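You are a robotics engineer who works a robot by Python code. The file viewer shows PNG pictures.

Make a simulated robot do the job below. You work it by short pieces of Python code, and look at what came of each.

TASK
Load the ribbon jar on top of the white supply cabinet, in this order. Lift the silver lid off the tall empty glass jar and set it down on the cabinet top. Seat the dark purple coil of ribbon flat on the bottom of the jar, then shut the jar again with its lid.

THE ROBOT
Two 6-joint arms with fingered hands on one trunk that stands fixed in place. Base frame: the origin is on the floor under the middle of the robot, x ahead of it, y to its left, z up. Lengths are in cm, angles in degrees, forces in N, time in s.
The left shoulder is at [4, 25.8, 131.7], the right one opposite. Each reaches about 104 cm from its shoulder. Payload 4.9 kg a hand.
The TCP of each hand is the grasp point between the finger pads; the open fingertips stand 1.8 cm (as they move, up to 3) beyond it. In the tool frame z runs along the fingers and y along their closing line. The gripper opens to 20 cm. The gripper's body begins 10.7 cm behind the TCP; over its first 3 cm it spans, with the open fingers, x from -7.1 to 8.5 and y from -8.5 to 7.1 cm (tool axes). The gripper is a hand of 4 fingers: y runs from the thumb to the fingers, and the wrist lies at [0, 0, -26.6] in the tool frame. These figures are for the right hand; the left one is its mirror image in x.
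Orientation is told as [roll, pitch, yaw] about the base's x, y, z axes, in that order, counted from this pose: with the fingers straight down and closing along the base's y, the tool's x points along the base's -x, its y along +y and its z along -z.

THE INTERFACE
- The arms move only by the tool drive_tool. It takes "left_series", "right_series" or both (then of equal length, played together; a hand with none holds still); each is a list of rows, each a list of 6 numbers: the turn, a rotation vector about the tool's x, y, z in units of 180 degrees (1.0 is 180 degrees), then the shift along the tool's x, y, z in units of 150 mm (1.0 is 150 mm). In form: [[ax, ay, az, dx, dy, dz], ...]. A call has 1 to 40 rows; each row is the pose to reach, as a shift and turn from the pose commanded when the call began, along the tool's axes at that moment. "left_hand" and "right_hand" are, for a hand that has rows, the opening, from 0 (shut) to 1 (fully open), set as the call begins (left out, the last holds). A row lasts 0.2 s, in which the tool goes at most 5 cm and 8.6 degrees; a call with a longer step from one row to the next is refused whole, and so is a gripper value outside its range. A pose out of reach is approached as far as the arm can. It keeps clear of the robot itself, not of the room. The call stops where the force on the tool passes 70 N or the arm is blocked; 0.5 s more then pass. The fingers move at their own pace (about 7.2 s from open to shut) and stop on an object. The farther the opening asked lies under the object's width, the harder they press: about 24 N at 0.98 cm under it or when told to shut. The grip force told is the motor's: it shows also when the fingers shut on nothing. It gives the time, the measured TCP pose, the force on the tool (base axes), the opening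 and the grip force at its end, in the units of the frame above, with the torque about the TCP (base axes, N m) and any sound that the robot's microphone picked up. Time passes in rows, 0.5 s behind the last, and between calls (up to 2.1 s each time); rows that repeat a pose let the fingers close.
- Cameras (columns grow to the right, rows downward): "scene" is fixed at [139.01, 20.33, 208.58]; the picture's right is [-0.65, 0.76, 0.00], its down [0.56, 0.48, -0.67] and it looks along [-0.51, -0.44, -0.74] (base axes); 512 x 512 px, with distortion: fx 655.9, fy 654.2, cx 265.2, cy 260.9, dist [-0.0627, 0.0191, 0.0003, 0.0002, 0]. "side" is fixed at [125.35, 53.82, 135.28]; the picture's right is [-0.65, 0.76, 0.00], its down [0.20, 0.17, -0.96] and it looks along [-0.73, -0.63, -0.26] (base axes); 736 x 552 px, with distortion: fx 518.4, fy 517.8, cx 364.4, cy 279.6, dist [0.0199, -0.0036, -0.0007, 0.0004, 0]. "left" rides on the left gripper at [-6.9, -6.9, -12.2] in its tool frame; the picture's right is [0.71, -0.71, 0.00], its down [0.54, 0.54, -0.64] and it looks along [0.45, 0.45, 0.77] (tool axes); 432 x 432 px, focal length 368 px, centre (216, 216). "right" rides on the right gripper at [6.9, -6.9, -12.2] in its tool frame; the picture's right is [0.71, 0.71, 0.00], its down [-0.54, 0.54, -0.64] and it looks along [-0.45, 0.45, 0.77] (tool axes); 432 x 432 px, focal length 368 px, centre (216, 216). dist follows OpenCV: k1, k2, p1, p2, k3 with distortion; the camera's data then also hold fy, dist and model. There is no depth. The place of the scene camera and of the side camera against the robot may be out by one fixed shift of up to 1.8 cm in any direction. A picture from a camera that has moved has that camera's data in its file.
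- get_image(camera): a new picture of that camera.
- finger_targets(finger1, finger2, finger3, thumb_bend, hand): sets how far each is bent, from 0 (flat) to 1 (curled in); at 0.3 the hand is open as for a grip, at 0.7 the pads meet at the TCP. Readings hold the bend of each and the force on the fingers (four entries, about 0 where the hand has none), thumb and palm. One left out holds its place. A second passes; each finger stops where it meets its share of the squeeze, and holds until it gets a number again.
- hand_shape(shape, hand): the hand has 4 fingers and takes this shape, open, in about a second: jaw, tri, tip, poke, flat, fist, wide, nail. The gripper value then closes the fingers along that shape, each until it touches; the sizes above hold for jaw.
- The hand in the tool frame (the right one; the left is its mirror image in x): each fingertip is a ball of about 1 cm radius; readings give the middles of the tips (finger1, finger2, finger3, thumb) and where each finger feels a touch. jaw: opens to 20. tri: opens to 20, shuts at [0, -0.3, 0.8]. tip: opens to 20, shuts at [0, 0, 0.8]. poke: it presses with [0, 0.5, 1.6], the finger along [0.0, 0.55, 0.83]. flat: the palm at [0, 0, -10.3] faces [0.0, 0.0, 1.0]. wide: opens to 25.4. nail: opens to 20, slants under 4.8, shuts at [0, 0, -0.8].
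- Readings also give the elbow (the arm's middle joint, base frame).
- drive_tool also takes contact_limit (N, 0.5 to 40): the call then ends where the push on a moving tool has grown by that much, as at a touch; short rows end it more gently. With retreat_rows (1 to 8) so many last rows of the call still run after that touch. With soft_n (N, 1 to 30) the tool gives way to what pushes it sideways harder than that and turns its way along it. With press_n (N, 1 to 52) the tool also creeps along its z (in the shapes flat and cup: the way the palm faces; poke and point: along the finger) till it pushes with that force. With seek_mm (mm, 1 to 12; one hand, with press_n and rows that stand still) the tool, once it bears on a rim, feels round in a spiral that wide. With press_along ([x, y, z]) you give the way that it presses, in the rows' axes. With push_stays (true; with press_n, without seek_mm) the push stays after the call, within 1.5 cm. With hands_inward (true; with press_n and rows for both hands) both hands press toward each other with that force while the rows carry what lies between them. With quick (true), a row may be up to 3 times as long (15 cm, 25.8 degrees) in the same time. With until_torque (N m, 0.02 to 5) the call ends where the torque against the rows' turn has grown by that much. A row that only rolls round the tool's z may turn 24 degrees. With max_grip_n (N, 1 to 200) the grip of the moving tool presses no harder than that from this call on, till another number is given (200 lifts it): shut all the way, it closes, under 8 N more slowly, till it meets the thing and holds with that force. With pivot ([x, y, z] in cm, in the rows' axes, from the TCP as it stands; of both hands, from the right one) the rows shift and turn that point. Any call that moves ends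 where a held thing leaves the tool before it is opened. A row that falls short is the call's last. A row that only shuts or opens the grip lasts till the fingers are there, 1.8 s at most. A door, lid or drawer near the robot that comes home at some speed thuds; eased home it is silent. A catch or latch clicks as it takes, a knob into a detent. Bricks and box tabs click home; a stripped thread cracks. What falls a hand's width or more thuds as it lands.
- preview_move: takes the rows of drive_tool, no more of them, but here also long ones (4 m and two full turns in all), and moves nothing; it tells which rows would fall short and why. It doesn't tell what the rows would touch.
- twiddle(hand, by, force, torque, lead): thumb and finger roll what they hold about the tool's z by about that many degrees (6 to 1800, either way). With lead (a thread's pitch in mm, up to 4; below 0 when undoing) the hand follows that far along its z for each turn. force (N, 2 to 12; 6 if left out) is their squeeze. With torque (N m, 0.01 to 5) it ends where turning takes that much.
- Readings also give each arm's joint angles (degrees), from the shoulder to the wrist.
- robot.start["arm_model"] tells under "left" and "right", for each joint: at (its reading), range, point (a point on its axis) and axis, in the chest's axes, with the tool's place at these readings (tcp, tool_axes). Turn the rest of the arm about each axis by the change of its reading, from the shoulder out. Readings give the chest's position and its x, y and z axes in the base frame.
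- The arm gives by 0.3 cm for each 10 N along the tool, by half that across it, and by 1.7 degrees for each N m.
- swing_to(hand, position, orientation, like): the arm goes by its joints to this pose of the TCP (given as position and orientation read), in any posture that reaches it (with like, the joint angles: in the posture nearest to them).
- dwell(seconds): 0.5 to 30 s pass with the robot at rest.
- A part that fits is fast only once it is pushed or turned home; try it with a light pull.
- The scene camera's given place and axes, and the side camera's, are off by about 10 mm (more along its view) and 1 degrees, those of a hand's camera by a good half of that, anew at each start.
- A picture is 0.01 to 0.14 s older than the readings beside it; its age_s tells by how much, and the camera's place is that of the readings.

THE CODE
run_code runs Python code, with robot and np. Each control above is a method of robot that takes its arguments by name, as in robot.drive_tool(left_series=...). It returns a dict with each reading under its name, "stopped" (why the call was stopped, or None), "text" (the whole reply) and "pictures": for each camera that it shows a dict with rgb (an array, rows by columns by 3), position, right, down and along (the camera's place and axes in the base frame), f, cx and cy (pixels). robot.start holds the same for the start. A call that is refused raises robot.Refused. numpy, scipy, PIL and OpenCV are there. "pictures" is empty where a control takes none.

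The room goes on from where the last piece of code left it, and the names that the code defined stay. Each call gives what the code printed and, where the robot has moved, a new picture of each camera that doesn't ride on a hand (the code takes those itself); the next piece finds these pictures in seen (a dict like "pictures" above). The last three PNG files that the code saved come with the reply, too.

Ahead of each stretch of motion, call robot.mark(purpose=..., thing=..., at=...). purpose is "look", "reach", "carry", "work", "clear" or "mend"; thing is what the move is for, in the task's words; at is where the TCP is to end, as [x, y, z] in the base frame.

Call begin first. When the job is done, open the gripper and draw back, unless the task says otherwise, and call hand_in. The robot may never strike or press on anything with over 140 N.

Request:
begin()

```text
The code runs in /workdir/runs/start0.
t: 0.0
left_position: [32.82, 36.43, 123.84]
left_orientation: [0.0, 0.0, 0.0]
left_force: [0.9, 0.1, 1.1]
left_torque: [-0.02, -0.04, -0.05]
left_opening: 20.0
left_grasp_force: 0.0
left_shape: jaw
left_bend: [0.3, 0.3, 0.3, 0.3]
left_finger forces: [0.0, 0.0, 0.0, 0.0, 0.0, 0.0]
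left_fingertips: [[-11.0, 0.03, 0.81], [-0.05, 11.03, 0.79], [10.97, -0.05, 0.82], [-0.02, -11.03, 0.81]]
left_joint angles: [24.1, 116.9, 0.0, 134.4, -89.9, 109.6, -86.8]
left_elbow: [0.04, 58.88, 148.57]
right_position: [35.14, -39.98, 123.95]
right_orientation: [0.0, 0.0, -25.9]
right_force: [-0.9, -0.6, -0.4]
right_torque: [-0.02, 0.0, 0.0]
right_opening: 19.98
right_grasp_force: 0.1
right_shape: jaw
right_bend: [0.3, 0.3, 0.3, 0.3]
right_finger forces: [0.0, 0.0, 0.0, 0.0, 0.0, 0.0]
right_fingertips: [[10.97, 0.02, 0.83], [-0.03, 10.89, 0.67], [-10.86, 0.0, 0.85], [0.04, -10.9, 0.79]]
right_joint angles: [25.3, 104.4, 0.0, 129.3, -107.4, 125.7, 110.3]
right_elbow: [3.09, -62.06, 141.33]
chest position: [-0.0, -0.05, 131.7]
chest axes: [[1.0, 0.0, 0.0], [0.0, 1.0, 0.0], [0.0, 0.0, 1.0]]
at 0 s; pictures: scene, side
```

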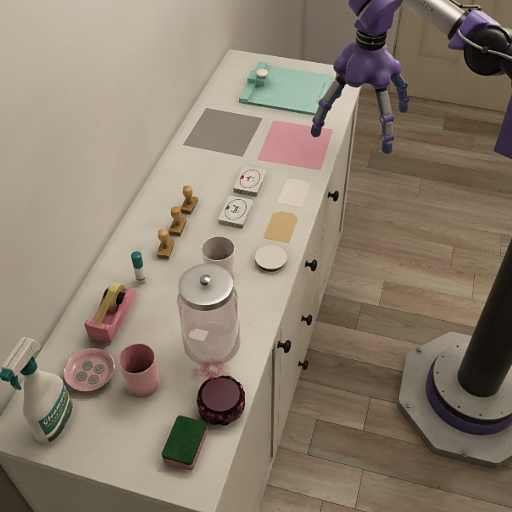

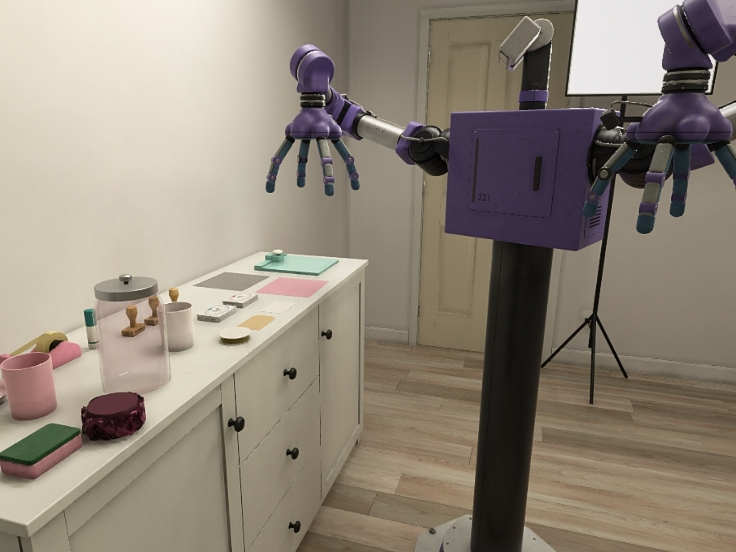

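```python
import cv2, json
from PIL import Image
S=robot.start
print(S.keys())
for k,v in S['pictures'].items():
    print(k,{a:(b if a!='rgb' else b.shape) for a,b in v.items()})
print(S['arm_model'])
def crop(p,box,s,name):
    im=Image.fromarray(p['rgb']).crop(box)
    im=im.resize((im.width*s,im.height*s),Image.BICUBIC); im.save(name)
crop(S['pictures']['scene'],(150,225,310,445),5,'a.png')
crop(S['pictures']['side'],(60,255,270,455),5,'b.png')
```

```text
dict_keys(['stopped', 'text', 't', 'left_position', 'left_orientation', 'left_force', 'left_torque', 'left_opening', 'left_grasp_force', 'left_shape', 'left_bend', 'left_finger forces', 'left_fingertips', 'left_joint angles', 'left_elbow', 'right_position', 'right_orientation', 'right_force', 'right_torque', 'right_opening', 'right_grasp_force', 'right_shape', 'right_bend', 'right_finger forces', 'right_fingertips', 'right_joint angles', 'right_elbow', 'chest position', 'chest axes', 'pictures', 'arm_model'])
scene {'position': array([139.01,  20.33, 208.58]), 'right': array([-0.6511,  0.759 ,  0.    ]), 'down': array([ 0.5639,  0.4837, -0.6694]), 'along': array([-0.508 , -0.4358, -0.7429]), 'f': 655.9, 'cx': 265.2, 'cy': 260.9, 'fy': 654.2, 'dist': array([-0.0627,  0.0191,  0.0003,  0.0002,  0.    ]), 'model': 'radial', 'age_s': 0.012, 'rgb': (512, 512, 3)}
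right {'position': array([ 25.9 , -43.37, 136.18]), 'right': array([-3.274e-01,  9.449e-01, -4.000e-04]), 'down': array([0.7236, 0.2509, 0.643 ]), 'along': array([ 0.6077,  0.2102, -0.7658]), 'f': 367.8, 'cx': 216.0, 'cy': 216.0, 'age_s': 0.024, 'rgb': (432, 432, 3)}
left {'position': array([ 39.74,  29.53, 136.04]), 'right': array([-0.7068, -0.7075, -0.0008]), 'down': array([-0.5427,  0.5415,  0.6421]), 'along': array([-0.4538,  0.4543, -0.7666]), 'f': 367.8, 'cx': 216.0, 'cy': 216.0, 'age_s': 0.018, 'rgb': (432, 432, 3)}
side {'position': array([125.35,  53.82, 135.28]), 'right': array([-0.6489,  0.7609,  0.    ]), 'down': array([ 0.2007,  0.1712, -0.9646]), 'along': array([-0.734 , -0.6259, -0.2638]), 'f': 518.4, 'cx': 364.4, 'cy': 279.6, 'fy': 517.8, 'dist': array([ 0.0199, -0.0036, -0.0007,  0.0004,  0.    ]), 'model': 'radial', 'age_s': 0.041, 'rgb': (552, 736, 3)}
{'left': {'at': [24.05, 116.93, 0.0, 134.41, -89.86, 109.62, -86.75], 'range': [[-66.0, 170.0], [-23.0, 147.0], [0.0, 0.0], [2.0, 144.0], [-164.0, 164.0], [-164.0, 164.0], [-172.0, 172.0]], 'point': [[4.0, 18.16, 0.0], [4.0, 25.81, 0.0], [1.93, 35.79, 4.63], [0.1, 59.08, 16.77], [11.71, 53.22, 18.69], [32.86, 36.34, 18.74], [32.86, 36.34, 13.24]], 'axis': [[0.0, -1.0, 0.0], [0.9132, 0.0, 0.4076], [0.0, 0.0, 0.0], [0.3633, 0.453, -0.8141], [-0.7815, 0.6239, -0.0017], [0.0491, 0.8645, 0.5002], [-0.0001, -0.0001, 1.0]], 'slides': [False, False, False, False, False, False, False], 'tcp': [32.86, 36.35, -7.83], 'tool_axes': [[-1.0, 0.0001, -0.0001], [0.0001, 1.0, 0.0001], [0.0001, 0.0001, -1.0]]}, 'right': {'at': [25.27, 104.44, 0.0, 129.27, -107.38, 125.74, 110.25], 'range': [[-66.0, 170.0], [-23.0, 147.0], [0.0, 0.0], [2.0, 144.0], [-164.0, 164.0], [-164.0, 164.0], [-172.0, 172.0]], 'point': [[4.0, -18.17,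 0.0], [4.0, -25.81, 0.0], [2.81, -36.65, 2.52], [2.99, -61.95, 9.81], [14.37, -56.6, 13.66], [35.13, -40.02, 18.74], [35.13, -40.02, 13.24]], 'axis': [[0.0, -1.0, 0.0], [-0.9043, 0.0, -0.4269], [0.0, 0.0, 0.0], [-0.4134, 0.2493, 0.8757], [0.7674, 0.613, 0.1878], [0.0859, 0.8617, -0.5002], [0.0, 0.0, -1.0]], 'slides': [False, False, False, False, False, False, False], 'tcp': [35.13, -40.02, -7.83], 'tool_axes': [[-0.8992, 0.4375, 0.0], [0.4375, 0.8992, 0.0], [0.0, 0.0, -1.0]]}}
at 0 s; pictures: a.png, b.png
```

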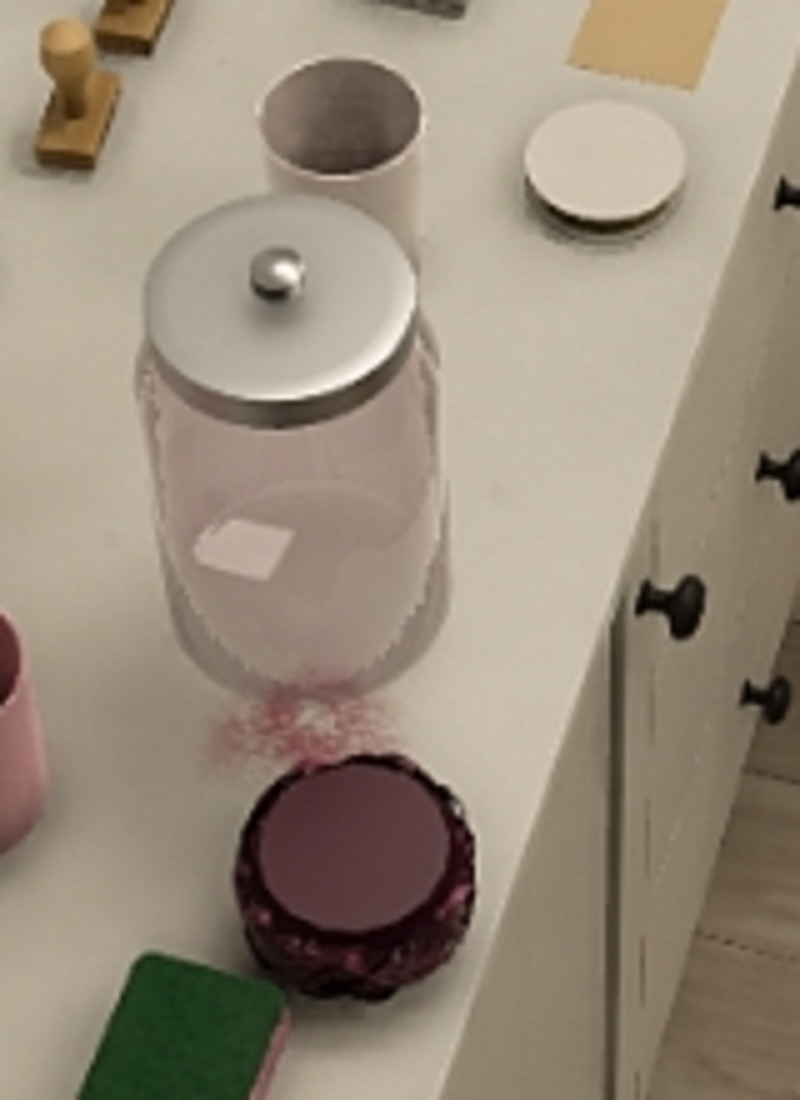

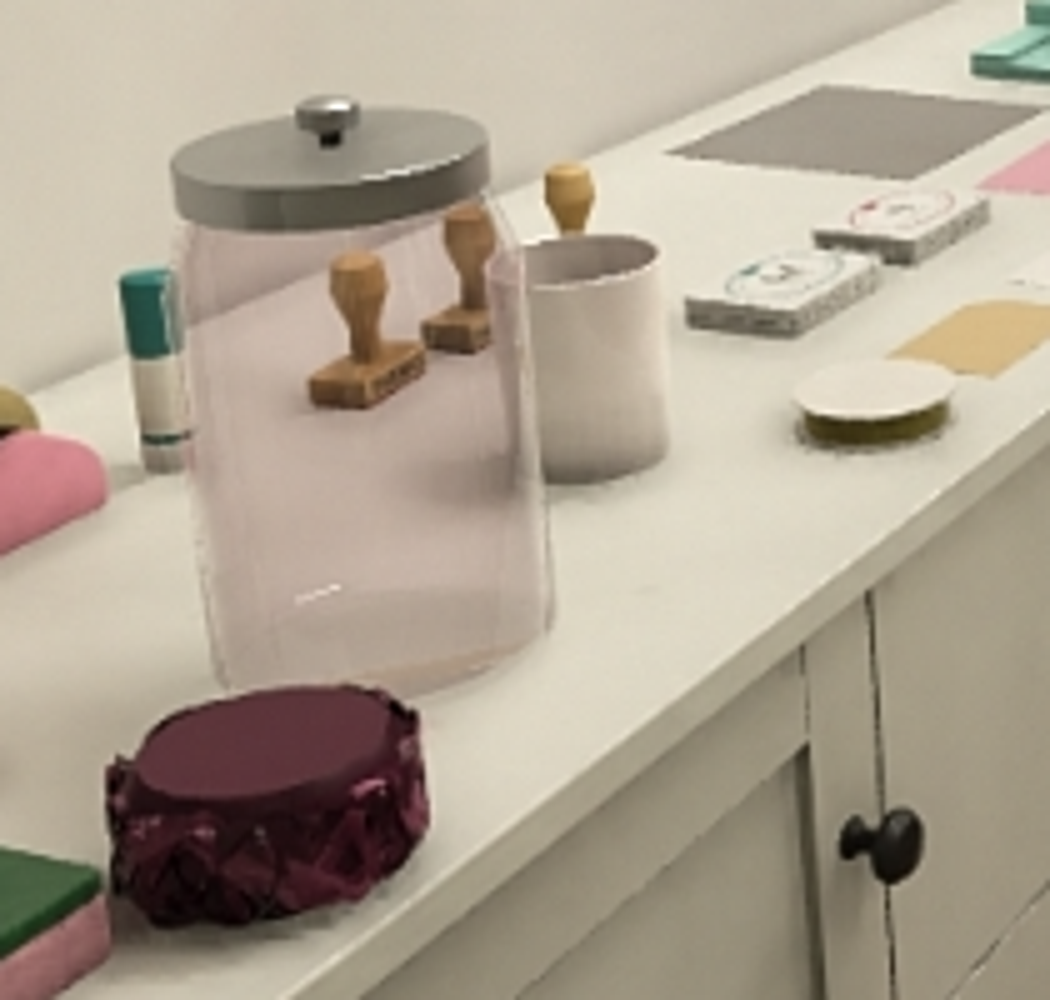

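```python
from scipy.spatial.transform import Rotation as Rot
from scipy.optimize import least_squares
np.set_printoptions(precision=2,suppress=True)
def ray(p,uv):
    K=np.array([[p['f'],0,p['cx']],[0,p.get('fy',p['f']),p['cy']],[0,0,1.]])
    d=np.array(p.get('dist',np.zeros(5)),float)
    x=cv2.undistortPoints(np.array([[uv]],float),K,d)[0,0]
    v=x[0]*np.array(p['right'])+x[1]*np.array(p['down'])+np.array(p['along'])
    return np.array(p['position'],float),v/np.linalg.norm(v)
def proj(p,X):
    X=np.atleast_2d(X)-p['position']
    c=np.stack([X@p['right'],X@p['down'],X@p['along']],1)
    K=np.array([[p['f'],0,p['cx']],[0,p.get('fy',p['f']),p['cy']],[0,0,1.]])
    d=np.array(p.get('dist',np.zeros(5)),float)
    return cv2.projectPoints(c,np.zeros(3),np.zeros(3),K,d)[0][:,0]
def tri(*obs):
    A=np.zeros((3,3));b=np.zeros(3);rs=[ray(p,uv) for p,uv in obs]
    for o,v in rs:
        M=np.eye(3)-np.outer(v,v);A+=M;b+=M@o
    X=np.linalg.solve(A,b)
    return X,[round(float(np.linalg.norm(np.cross(X-o,v))),2) for o,v in rs]
def onz(p,uv,z):
    o,v=ray(p,uv);return o+v*(z-o[2])/v[2]
sc=S['pictures']['scene'];sd=S['pictures']['side']
A=lambda x,y:(150+(x+.5)/5-.5,225+(y+.5)/5-.5)
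B=lambda x,y:(60+(x+.5)/5-.5,255+(y+.5)/5-.5)
for n,a,b in [('knob',A(277,270),B(328,111)),('lid',A(281,298),B(330,150)),('coil',A(354,847),B(265,742)),('spool',A(606,160),B(875,388)),('cup',A(342,117),B(575,261)),('cabknob',A(688,606),B(900,845)),('corner far',(361,67),(367,260)),('corner far back',(230,49),(259,251)),('pink1',(322,169),(309,297)),('pink2',(258,160),(256,293)),('grey',(244,155),(241,291)),('grey2',(184,145),(193,285))]:
    print(n,*tri((sc,a),(sd,b)))
for k in ['left','right']:
    Image.fromarray(S['pictures'][k]['rgb']).resize((864,864),Image.BICUBIC).save(k+'.png')
crop(sc,(0,0,512,512),2,'a.png')
```

```text
knob [ 82.11 -43.85 109.32] [0.41, 0.41]
lid [ 82.27 -43.65 107.85] [0.37, 0.37]
coil [ 92.2  -31.64  91.06] [0.25, 0.25]
spool [ 54.17 -50.09  88.16] [0.46, 0.46]
cup [ 65.93 -56.43  96.45] [0.47, 0.47]
cabknob [ 63.52 -36.79  71.98] [0.31, 0.31]
corner far [-39.06 -86.43  84.38] [1.25, 1.25]
corner far back [ -14.01 -126.7    87.01] [0.66, 0.66]
pink1 [ 17.11 -62.16  86.24] [0.43, 0.43]
pink2 [ 25.4  -78.95  86.02] [0.82, 0.82]
grey [ 27.46 -83.27  86.57] [0.27, 0.27]
grey2 [ 35.5  -99.5   87.15] [0.77, 0.77]
at 0 s; pictures: left.png, right.png, a.png
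```

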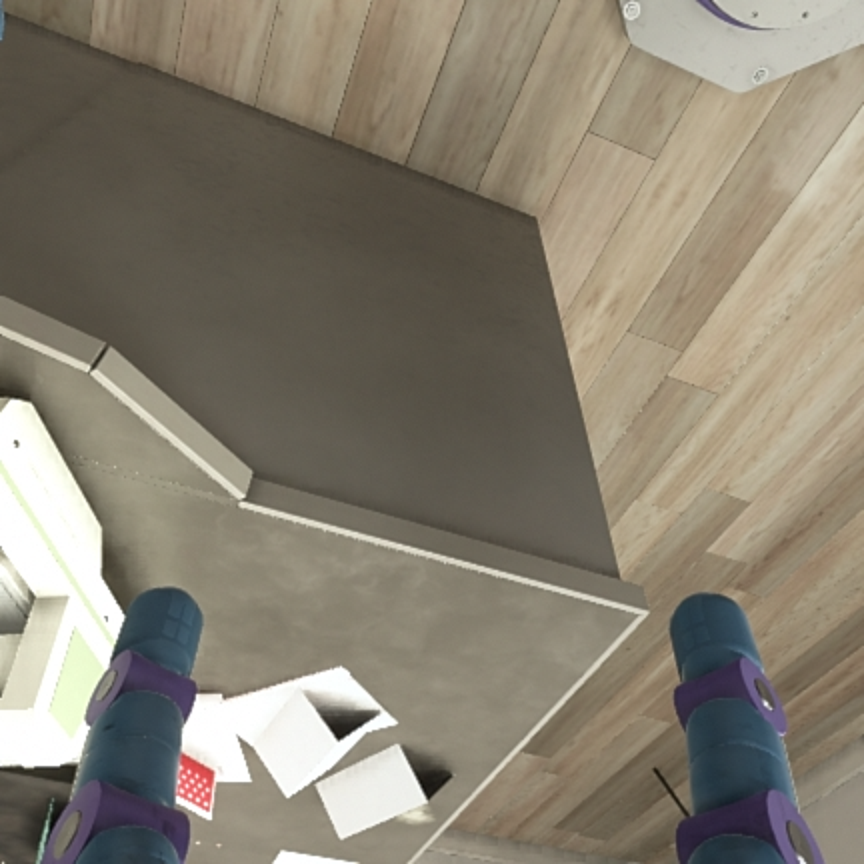

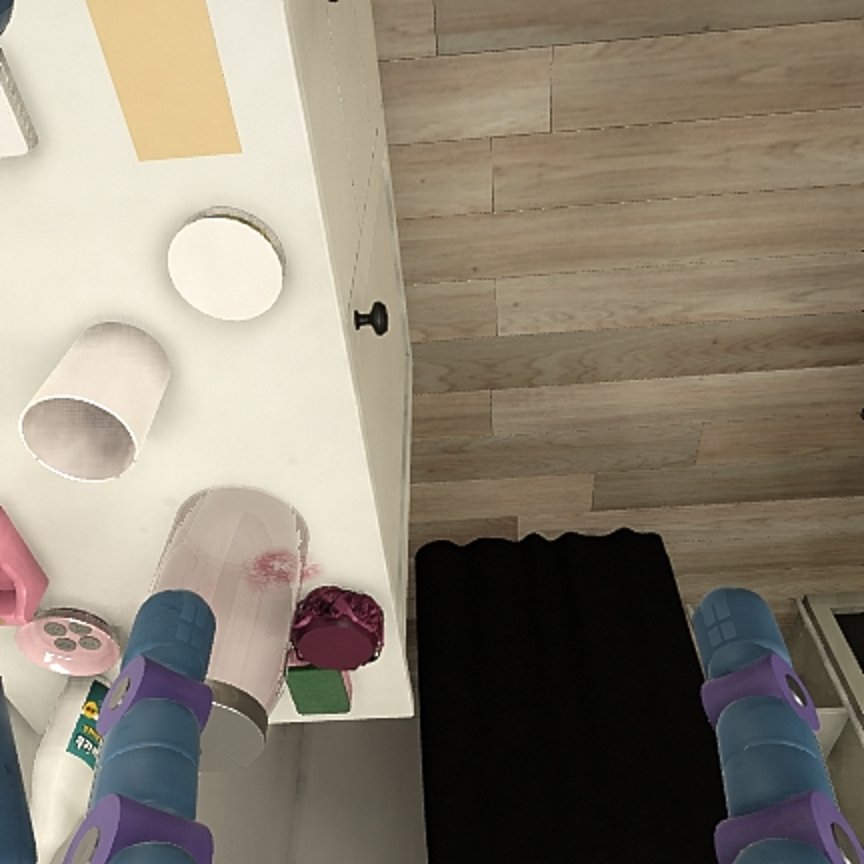

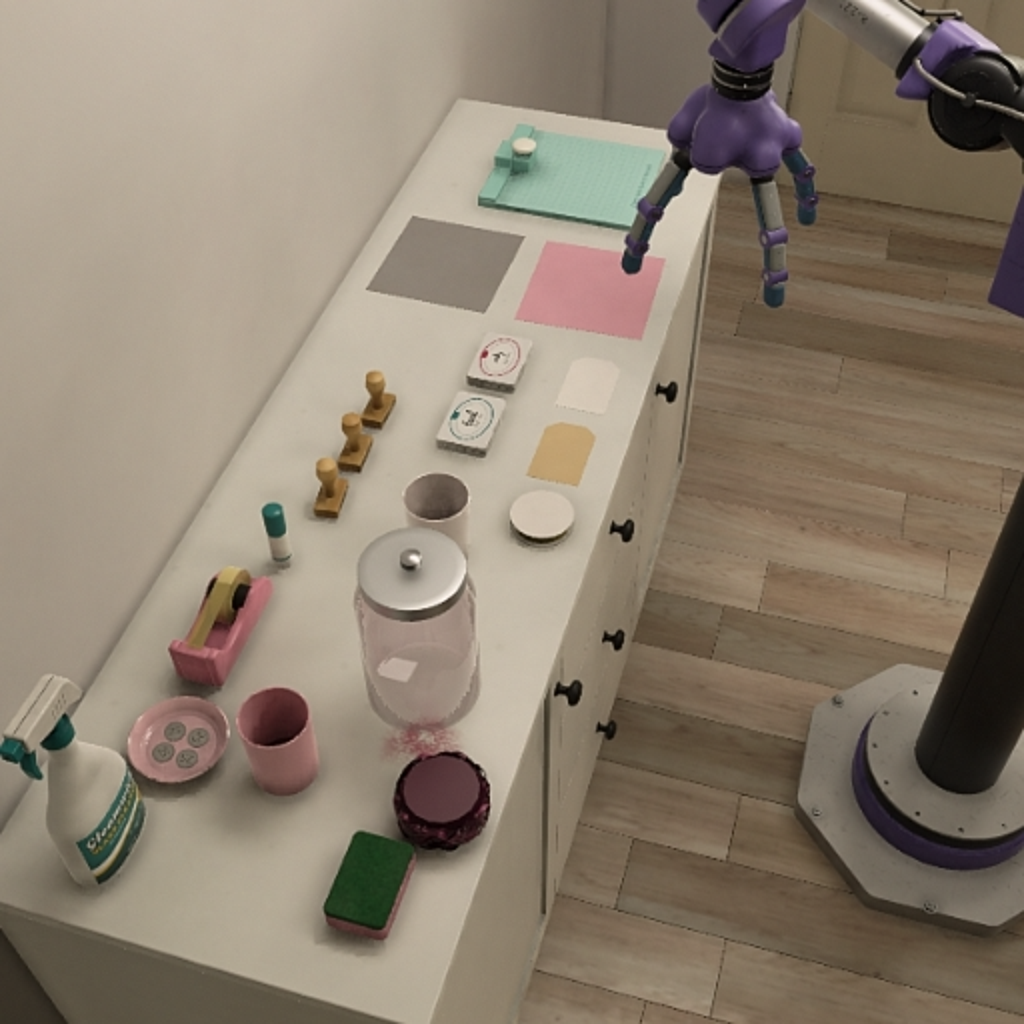

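```python
def avg(cam,n=6):
    ps=[robot.get_image(camera=cam) for i in range(n)]
    p=dict(ps[-1]['pictures'][cam]); p['rgb']=np.mean([q['pictures'][cam]['rgb'] for q in ps],0).round().astype(np.uint8)
    return p,ps[-1]
sc,r=avg('scene');sd,r=avg('side');rc0,r=avg('right')
print(r['text'])
crop(sc,(290,0,430,170),6,'a.png')
crop(sd,(250,90,380,210),7,'b.png')
crop(rc0,(60,230,220,400),6,'c.png')
```

```text
taken
at 0 s; pictures: a.png, b.png, c.png
```

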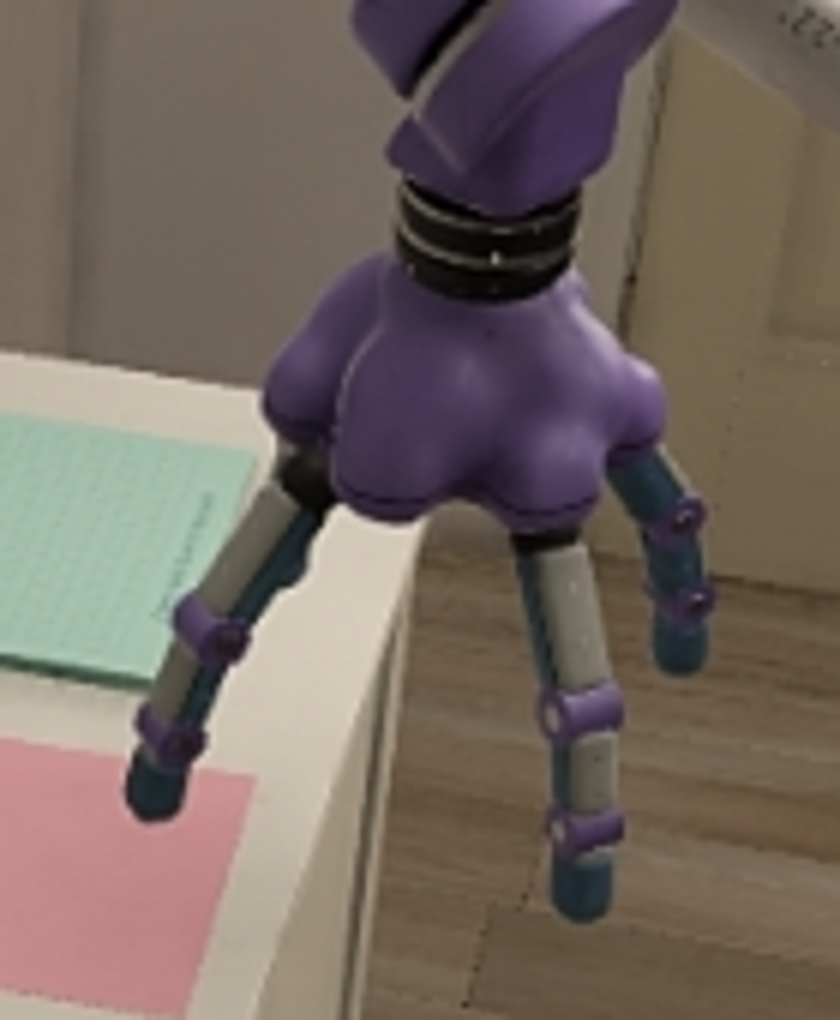

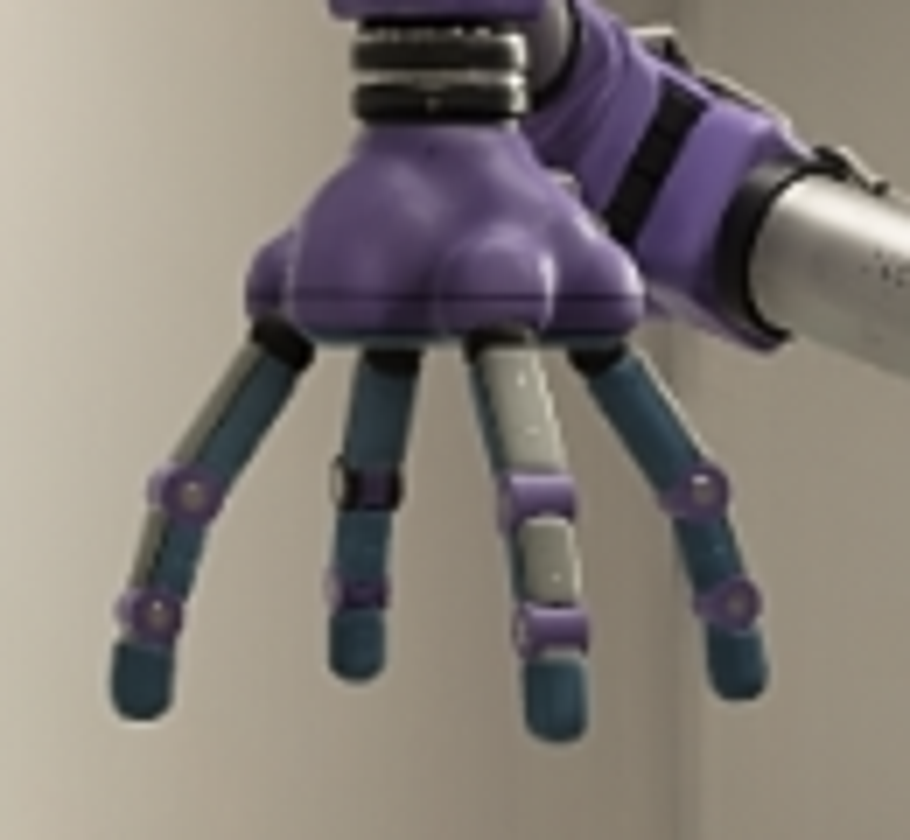

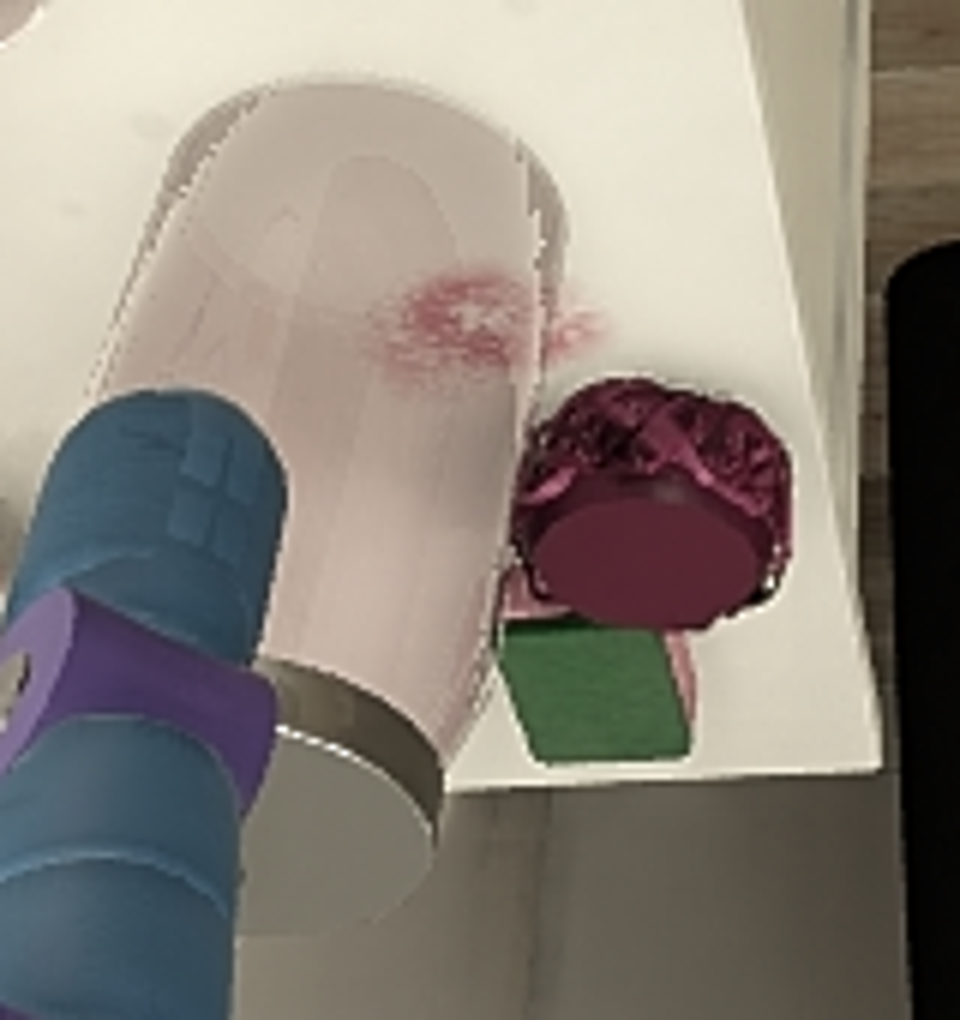

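```python
R0=np.diag([-1.,1,-1])
def Rm(o): return Rot.from_euler('xyz',o,degrees=True).as_matrix()@R0
def ori(R): return Rot.from_matrix(R@R0.T).as_euler('xyz',degrees=True)
def tips(r,h='right'): return np.array(r[h+'_position'])+np.array(r[h+'_fingertips'])@Rm(r[h+'_orientation']).T
def C(x0,y0,s): return lambda x,y:(x0+(x+.5)/s-.5,y0+(y+.5)/s-.5)
T=tips(S);print(T);print(proj(sc,T));print(proj(sd,T));print(proj(sd,tips(S,'left')));print(proj(rc0,T))
a=C(290,0,6);b=C(250,90,7)
print(a(154,793),a(582,893),a(679,648));print(b(141,690),b(556,713),b(738,672),b(357,654))
crop(sd,(570,130,736,250),6,'a.png')
crop(sd,(180,240,380,360),6,'b.png')
crop(sc,(170,90,350,290),6,'c.png')
```

```text
[[ 25.28 -35.17 123.12]
 [ 39.92 -30.2  123.28]
 [ 44.91 -44.72 123.1 ]
 [ 30.34 -49.77 123.16]]
[[408.28 109.98]
 [391.13 149.48]
 [320.9  133.35]
 [341.97  95.11]]
[[353.52 187.22]
 [327.2  192.29]
 [268.98 190.61]
 [299.73 185.1 ]]
[[644.49 226.51]
 [749.45 224.68]
 [676.84 210.38]
 [589.33 211.59]]
[[473.85  -4.01]
 [352.57 305.61]
 [ 86.44 302.49]
 [-27.38  -3.6 ]]
(315.25, 131.75) (386.5833333333333, 148.41666666666666) (402.75, 107.58333333333333)
(269.7142857142857, 188.14285714285714) (329.0, 191.42857142857144) (355.0, 185.57142857142856) (300.57142857142856, 183.0)
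at 0 s; pictures: a.png, b.png, c.png
```

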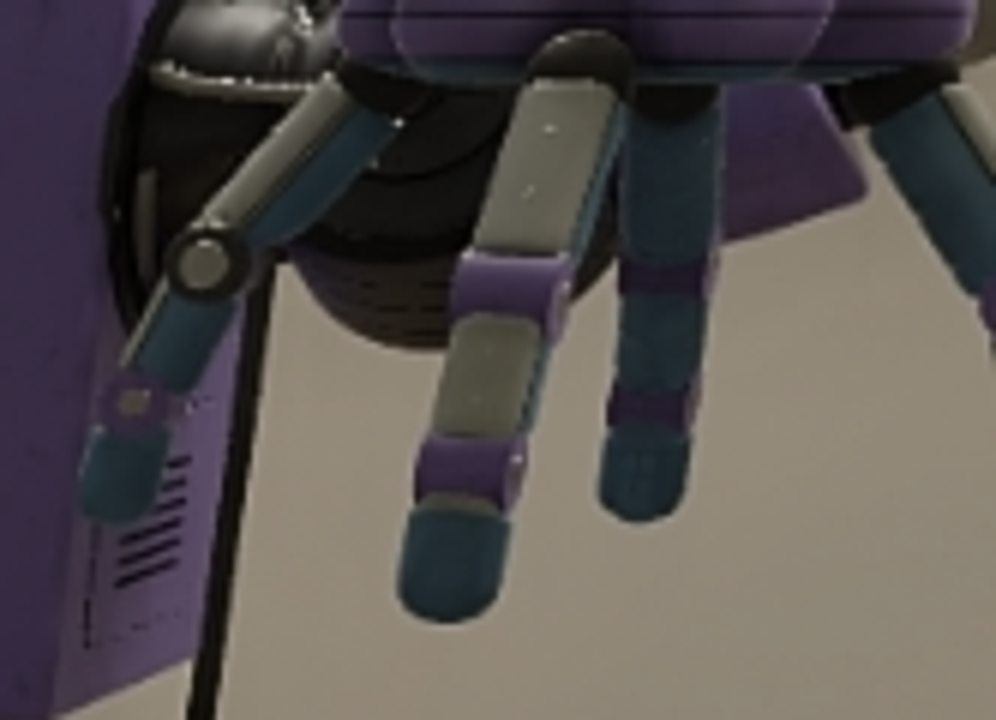

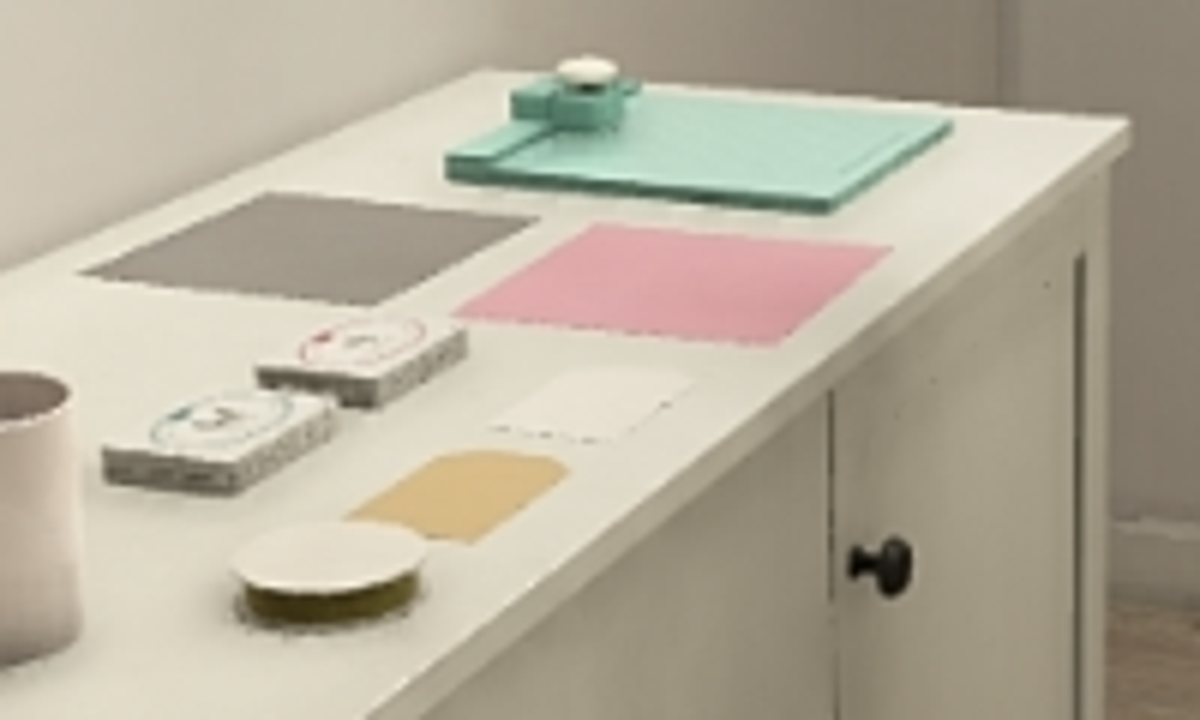

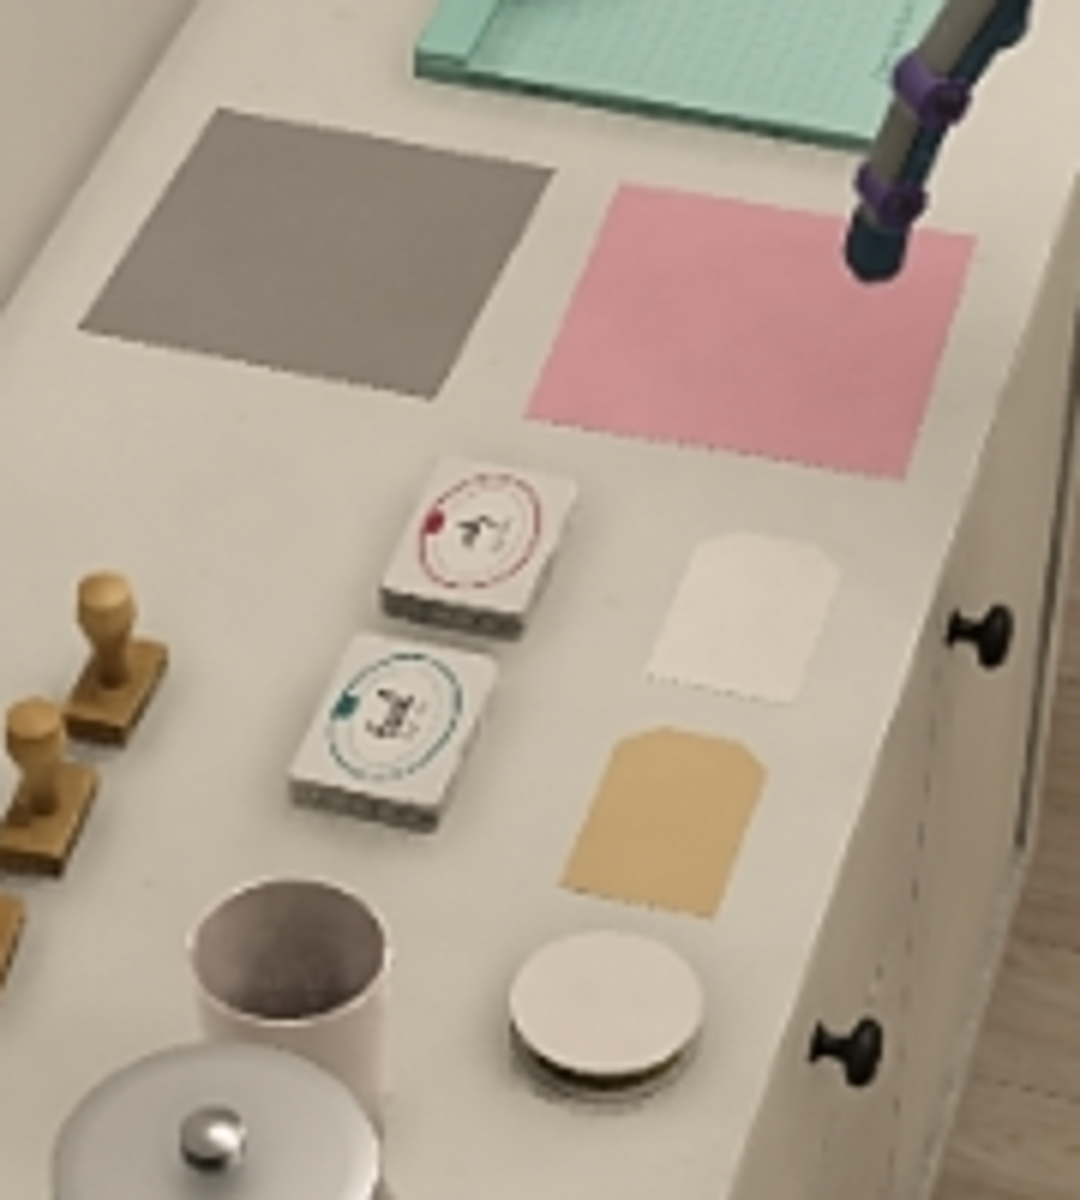

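```python
crop(sd,(0,340,180,552),6,'a.png')
crop(sc,(100,330,300,512),6,'b.png')
crop(rc0,(0,0,220,250),5,'c.png')
```

```text
at 0 s; pictures: a.png, b.png, c.png
```

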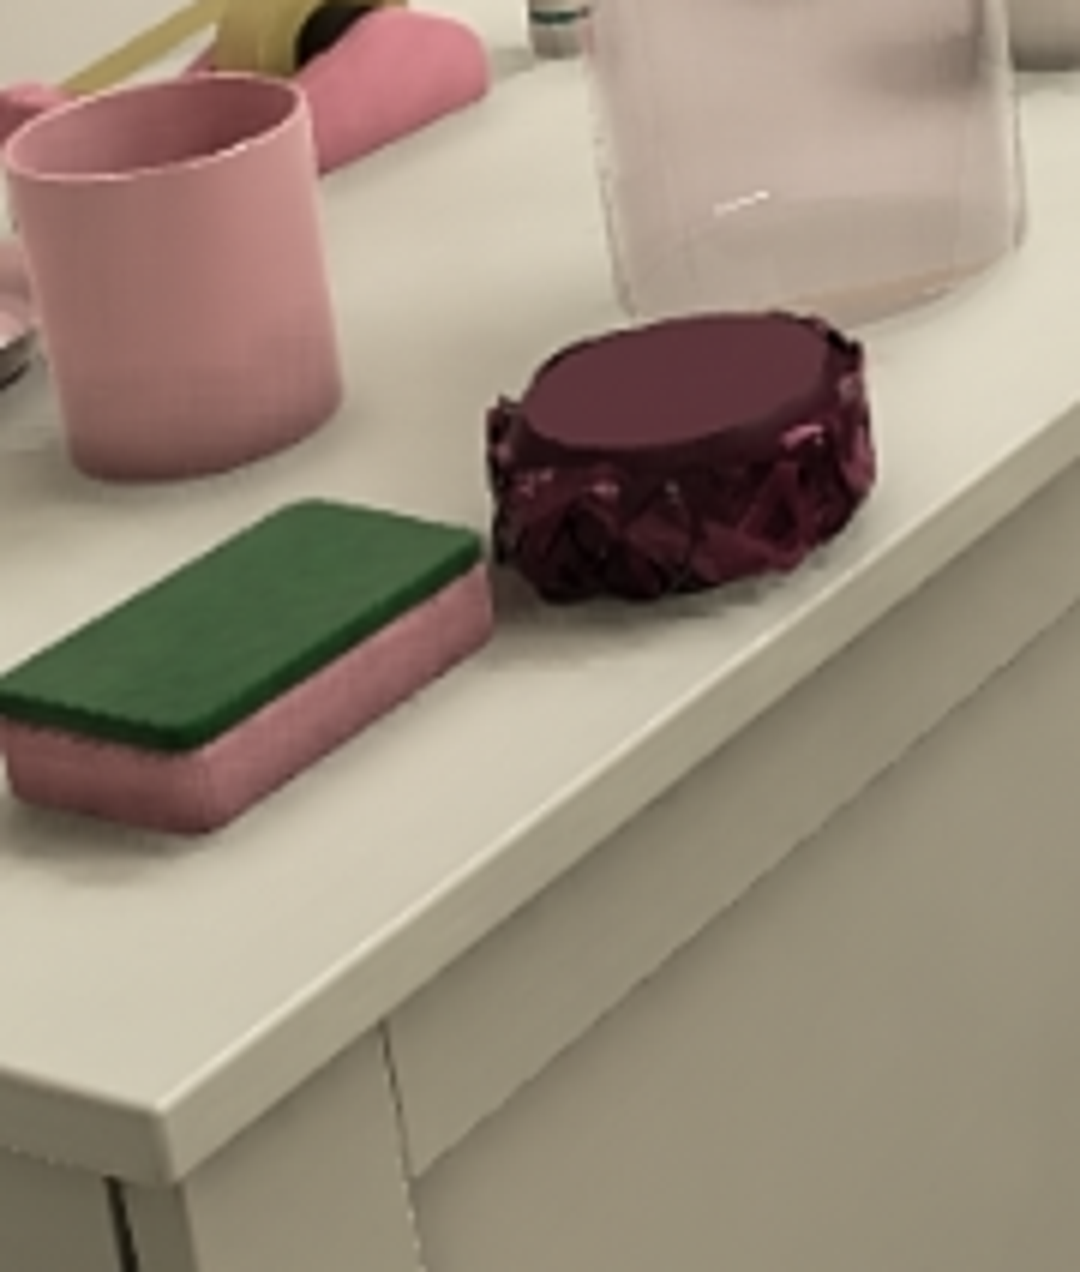

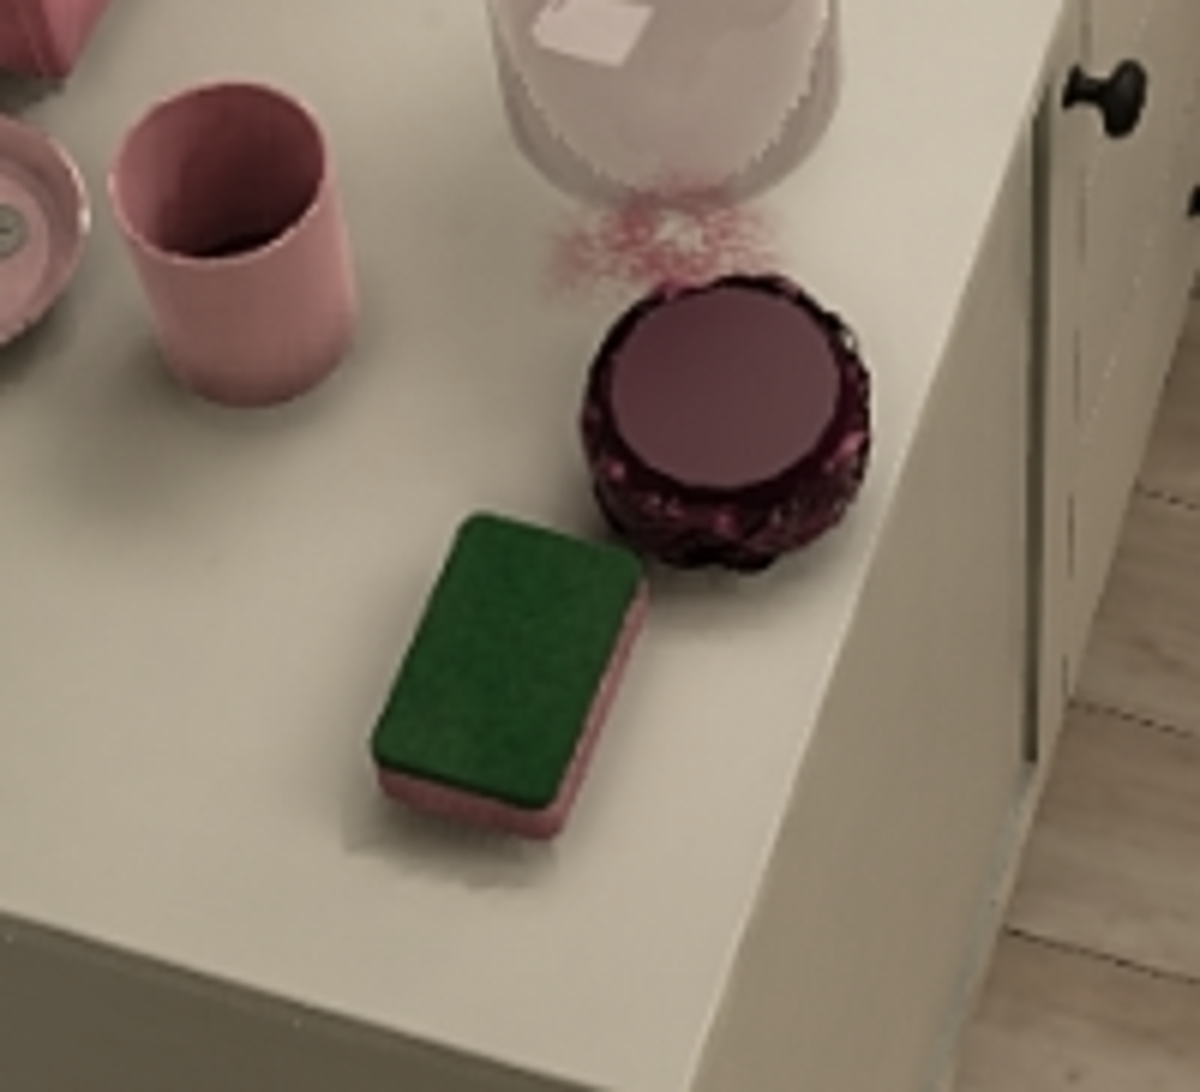

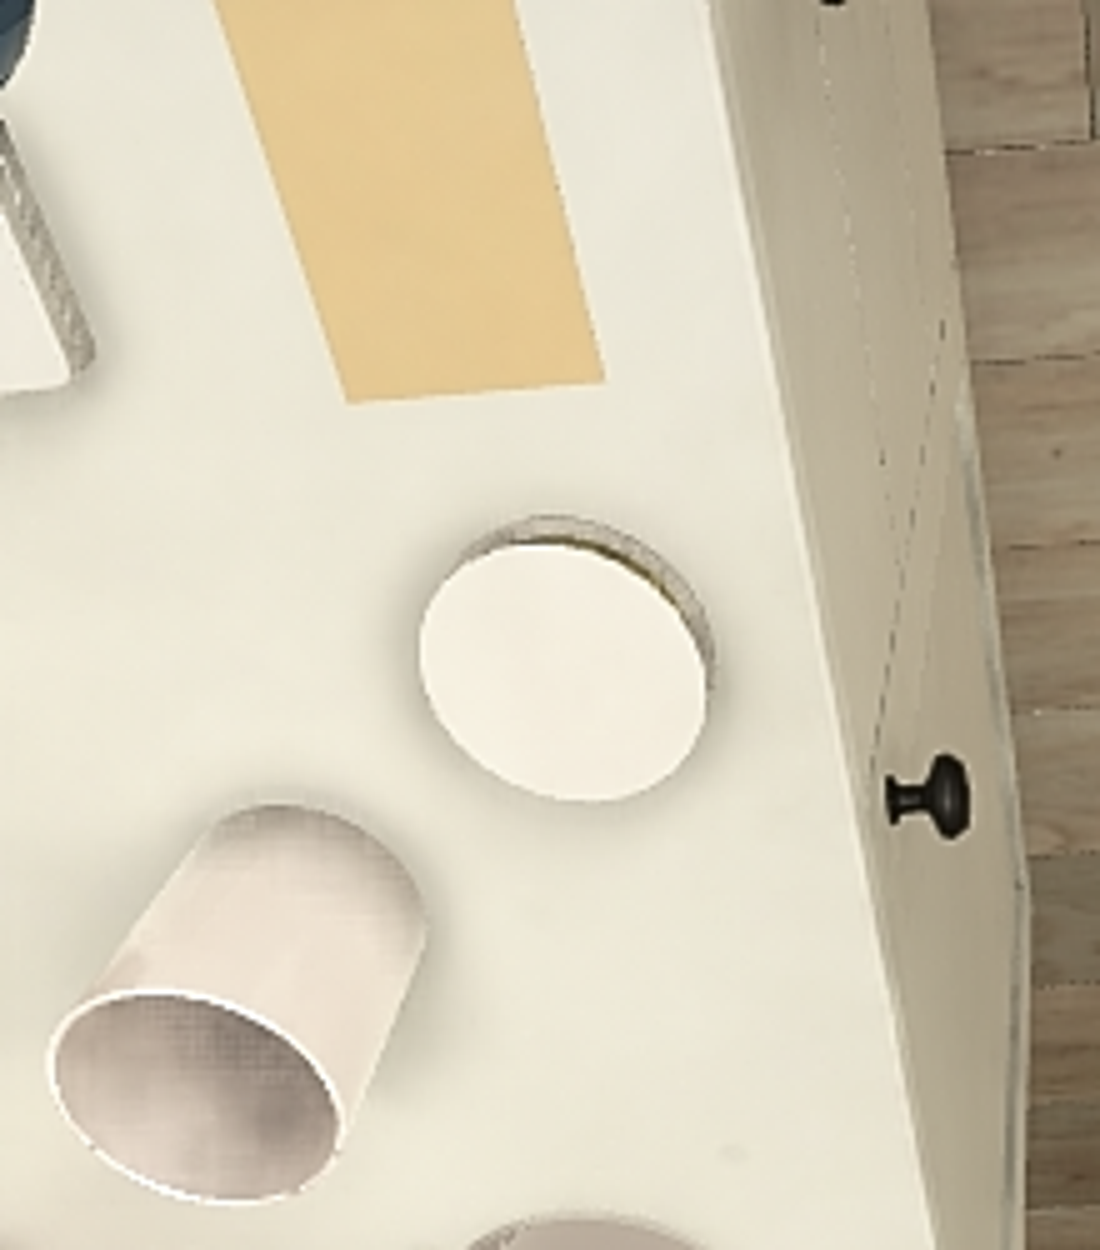

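```python
def corr(p,d):
    # d: rotvec(deg, cam axes), shift (cm, cam axes)
    M=np.stack([p['right'],p['down'],p['along']],1)
    U,_,V=np.linalg.svd(M);M=U@V
    M2=M@Rot.from_rotvec(d[:3],degrees=True).as_matrix()
    q=dict(p);q['position']=np.array(p['position'])+M@d[3:6];q['right'],q['down'],q['along']=M2.T
    return q
s1=C(170,90,6);d1=C(180,240,6);d2=C(0,340,6);s2=C(100,330,6);r1=C(0,0,5);r2=C(60,230,6);d3=C(570,130,6)
TL=tips(S,'left')
known=[('s',sc,a(679,648),T[0]),('s',sc,a(582,893),T[1]),('s',sc,a(154,793),T[2]),
('d',sd,b(738,672),T[0]),('d',sd,b(556,713),T[1]),('d',sd,b(141,690),T[2]),('d',sd,b(357,654),T[3]),
('d',sd,d3(451,574),TL[0]),('d',sd,d3(642,481),TL[2]),('d',sd,d3(118,484),TL[3])]
ties={
'tag1':(1,[('s',sc,s1(560,885)),('r',rc0,r1(347,404))]),
'tag2':(1,[('s',sc,s1(714,918)),('r',rc0,r1(606,380)),('d',sd,d1(470,543))]),
'pink1':(1,[('s',sc,s1(905,480)),('d',sd,d1(779,343))]),
'pink2':(1,[('s',sc,s1(524,416)),('d',sd,d1(452,315))]),
'pink3':(1,[('s',sc,s1(620,183)),('d',sd,d1(593,223))]),
'pink4':(1,[('s',sc,s1(976,236)),('d',sd,d1(894,247))]),
'g1':(1,[('s',sc,s1(434,400)),('d',sd,d1(375,305))]),
'g2':(1,[('s',sc,s1(78,327)),('d',sd,d1(78,273))]),
'g3':(1,[('s',sc,s1(218,108)),('d',sd,d1(269,192))]),
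'g4':(1,[('s',sc,s1(556,170)),('d',sd,d1(543,218))]),
'corner':(1,[('d',sd,d2(163,1112)),('r',rc0,r2(880,767))]),
'stain':(1,[('s',sc,s2(677,232)),('r',rc0,r2(478,318))]),
'spot':(1,[('s',sc,A(497,492)),('r',rc0,r1(733,1152))]),
'spool':(0,[('s',sc,s1(606,1002)),('d',sd,d1(329,557)),('r',rc0,r1(563,675))]),
'cup':(0,[('s',sc,s1(289,950)),('d',sd,B(575,261)),('r',rc0,r1(197,1100))]),
'coil':(0,[('s',sc,s2(725,386)),('d',sd,d2(678,381)),('r',rc0,r2(647,563))]),
'knob':(0,[('s',sc,s1(212,1136)),('d',sd,B(328,113))]),
'lid':(0,[('s',sc,A(281,297)),('d',sd,B(330,149))]),
'pcup':(0,[('s',sc,s2(220,171)),('d',sd,d2(156,126))]),
'cabknob':(0,[('s',sc,s2(1125,97)),('d',sd,B(897,845)),('r',rc0,r1(950,797))]),
'cabknob2':(0,[('s',sc,s1(996,636)),('d',sd,d1(896,566))]),
}
def BA(show=True):
    names=list(ties)
    x0=np.concatenate([np.zeros(18),[86.5]]+[tri(*[(p,uv) for _,p,uv in ties[n][1]])[0] for n in names])
    ix={'s':0,'d':6,'r':12}
    def res(x):
        r=list(x[:6]/[1,1,1,1.2,1.2,1.6])+list(x[6:12]/[1,1,1,1.2,1.2,1.6])+list(x[12:18]/[.5,.5,.5,.4,.4,.5])
        for k,p,uv,X in known: r+=list((proj(corr(p,x[ix[k]:ix[k]+6]),X)[0]-uv)/(0.5 if k!='r' else 2.))
        for i,n in enumerate(names):
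            X=x[19+3*i:22+3*i]
            if ties[n][0]: r.append((X[2]-x[18])/.05)
            for k,p,uv in ties[n][1]: r+=list((proj(corr(p,x[ix[k]:ix[k]+6]),X)[0]-uv)/0.5)
        return np.array(r)
    o=least_squares(res,x0,loss='soft_l1',f_scale=2);x=o.x
    sig=np.sqrt(np.diag(np.linalg.inv(o.jac.T@o.jac)))
    P={n:x[19+3*i:22+3*i] for i,n in enumerate(names)}
    if show:
        print(x[:6],x[6:12],x[12:18],'table',x[18],sig[18],'rms',np.sqrt(np.mean(o.fun**2)),'max',abs(o.fun).max())
        for i,n in enumerate(names): print(n,P[n],sig[19+3*i:22+3*i])
    return x[:6],x[6:12],x[12:18],x[18],P
ds,dd,dr,ZT,P=BA()
```

```text
[-0.2   0.27  0.69 -0.06 -0.18 -0.98] [-0.23  0.09 -0.14 -0.38 -0.03 -0.45] [ 0.19  0.05 -0.14 -0.34 -0.22  0.66] table 86.13789224773014 0.18610035608267594 rms 0.5119267239328591 max 2.0498150178570427
tag1 [ 49.33 -56.42  86.15] [0.22 0.28 0.19]
tag2 [ 46.49 -50.03  86.12] [0.23 0.25 0.19]
pink1 [ 17.77 -61.05  86.14] [0.39 0.36 0.19]
pink2 [ 25.79 -78.27  86.13] [0.39 0.43 0.19]
pink3 [  8.2  -86.89  86.14] [0.5  0.5  0.19]
pink4 [ -0.03 -69.82  86.13] [0.5  0.43 0.19]
g1 [ 27.64 -82.54  86.14] [0.39 0.45 0.19]
g2 [  34.74 -100.22   86.14] [0.41 0.54 0.19]
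g3 [  16.64 -107.75   86.14] [0.51 0.62 0.19]
g4 [  9.41 -90.17  86.14] [0.5  0.52 0.19]
corner [110.81 -16.76  86.12] [0.16 0.34 0.19]
stain [ 87.13 -39.12  86.15] [0.18 0.29 0.19]
spot [ 72.49 -40.94  86.13] [0.19 0.26 0.19]
spool [ 54.43 -49.5   87.87] [0.2  0.25 0.19]
cup [ 66.07 -56.08  96.18] [0.18 0.27 0.17]
coil [ 92.53 -31.33  90.81] [0.16 0.28 0.19]
knob [ 82.27 -43.59 108.98] [0.17 0.27 0.19]
lid [ 82.42 -43.39 107.62] [0.17 0.27 0.19]
pcup [ 99.64 -47.84  96.34] [0.15 0.35 0.23]
cabknob [ 64.12 -36.06  71.96] [0.21 0.26 0.23]
cabknob2 [ 10.68 -59.55  71.82] [0.57 0.5  0.39]
at 0 s; pictures: none, as the robot has not moved
```

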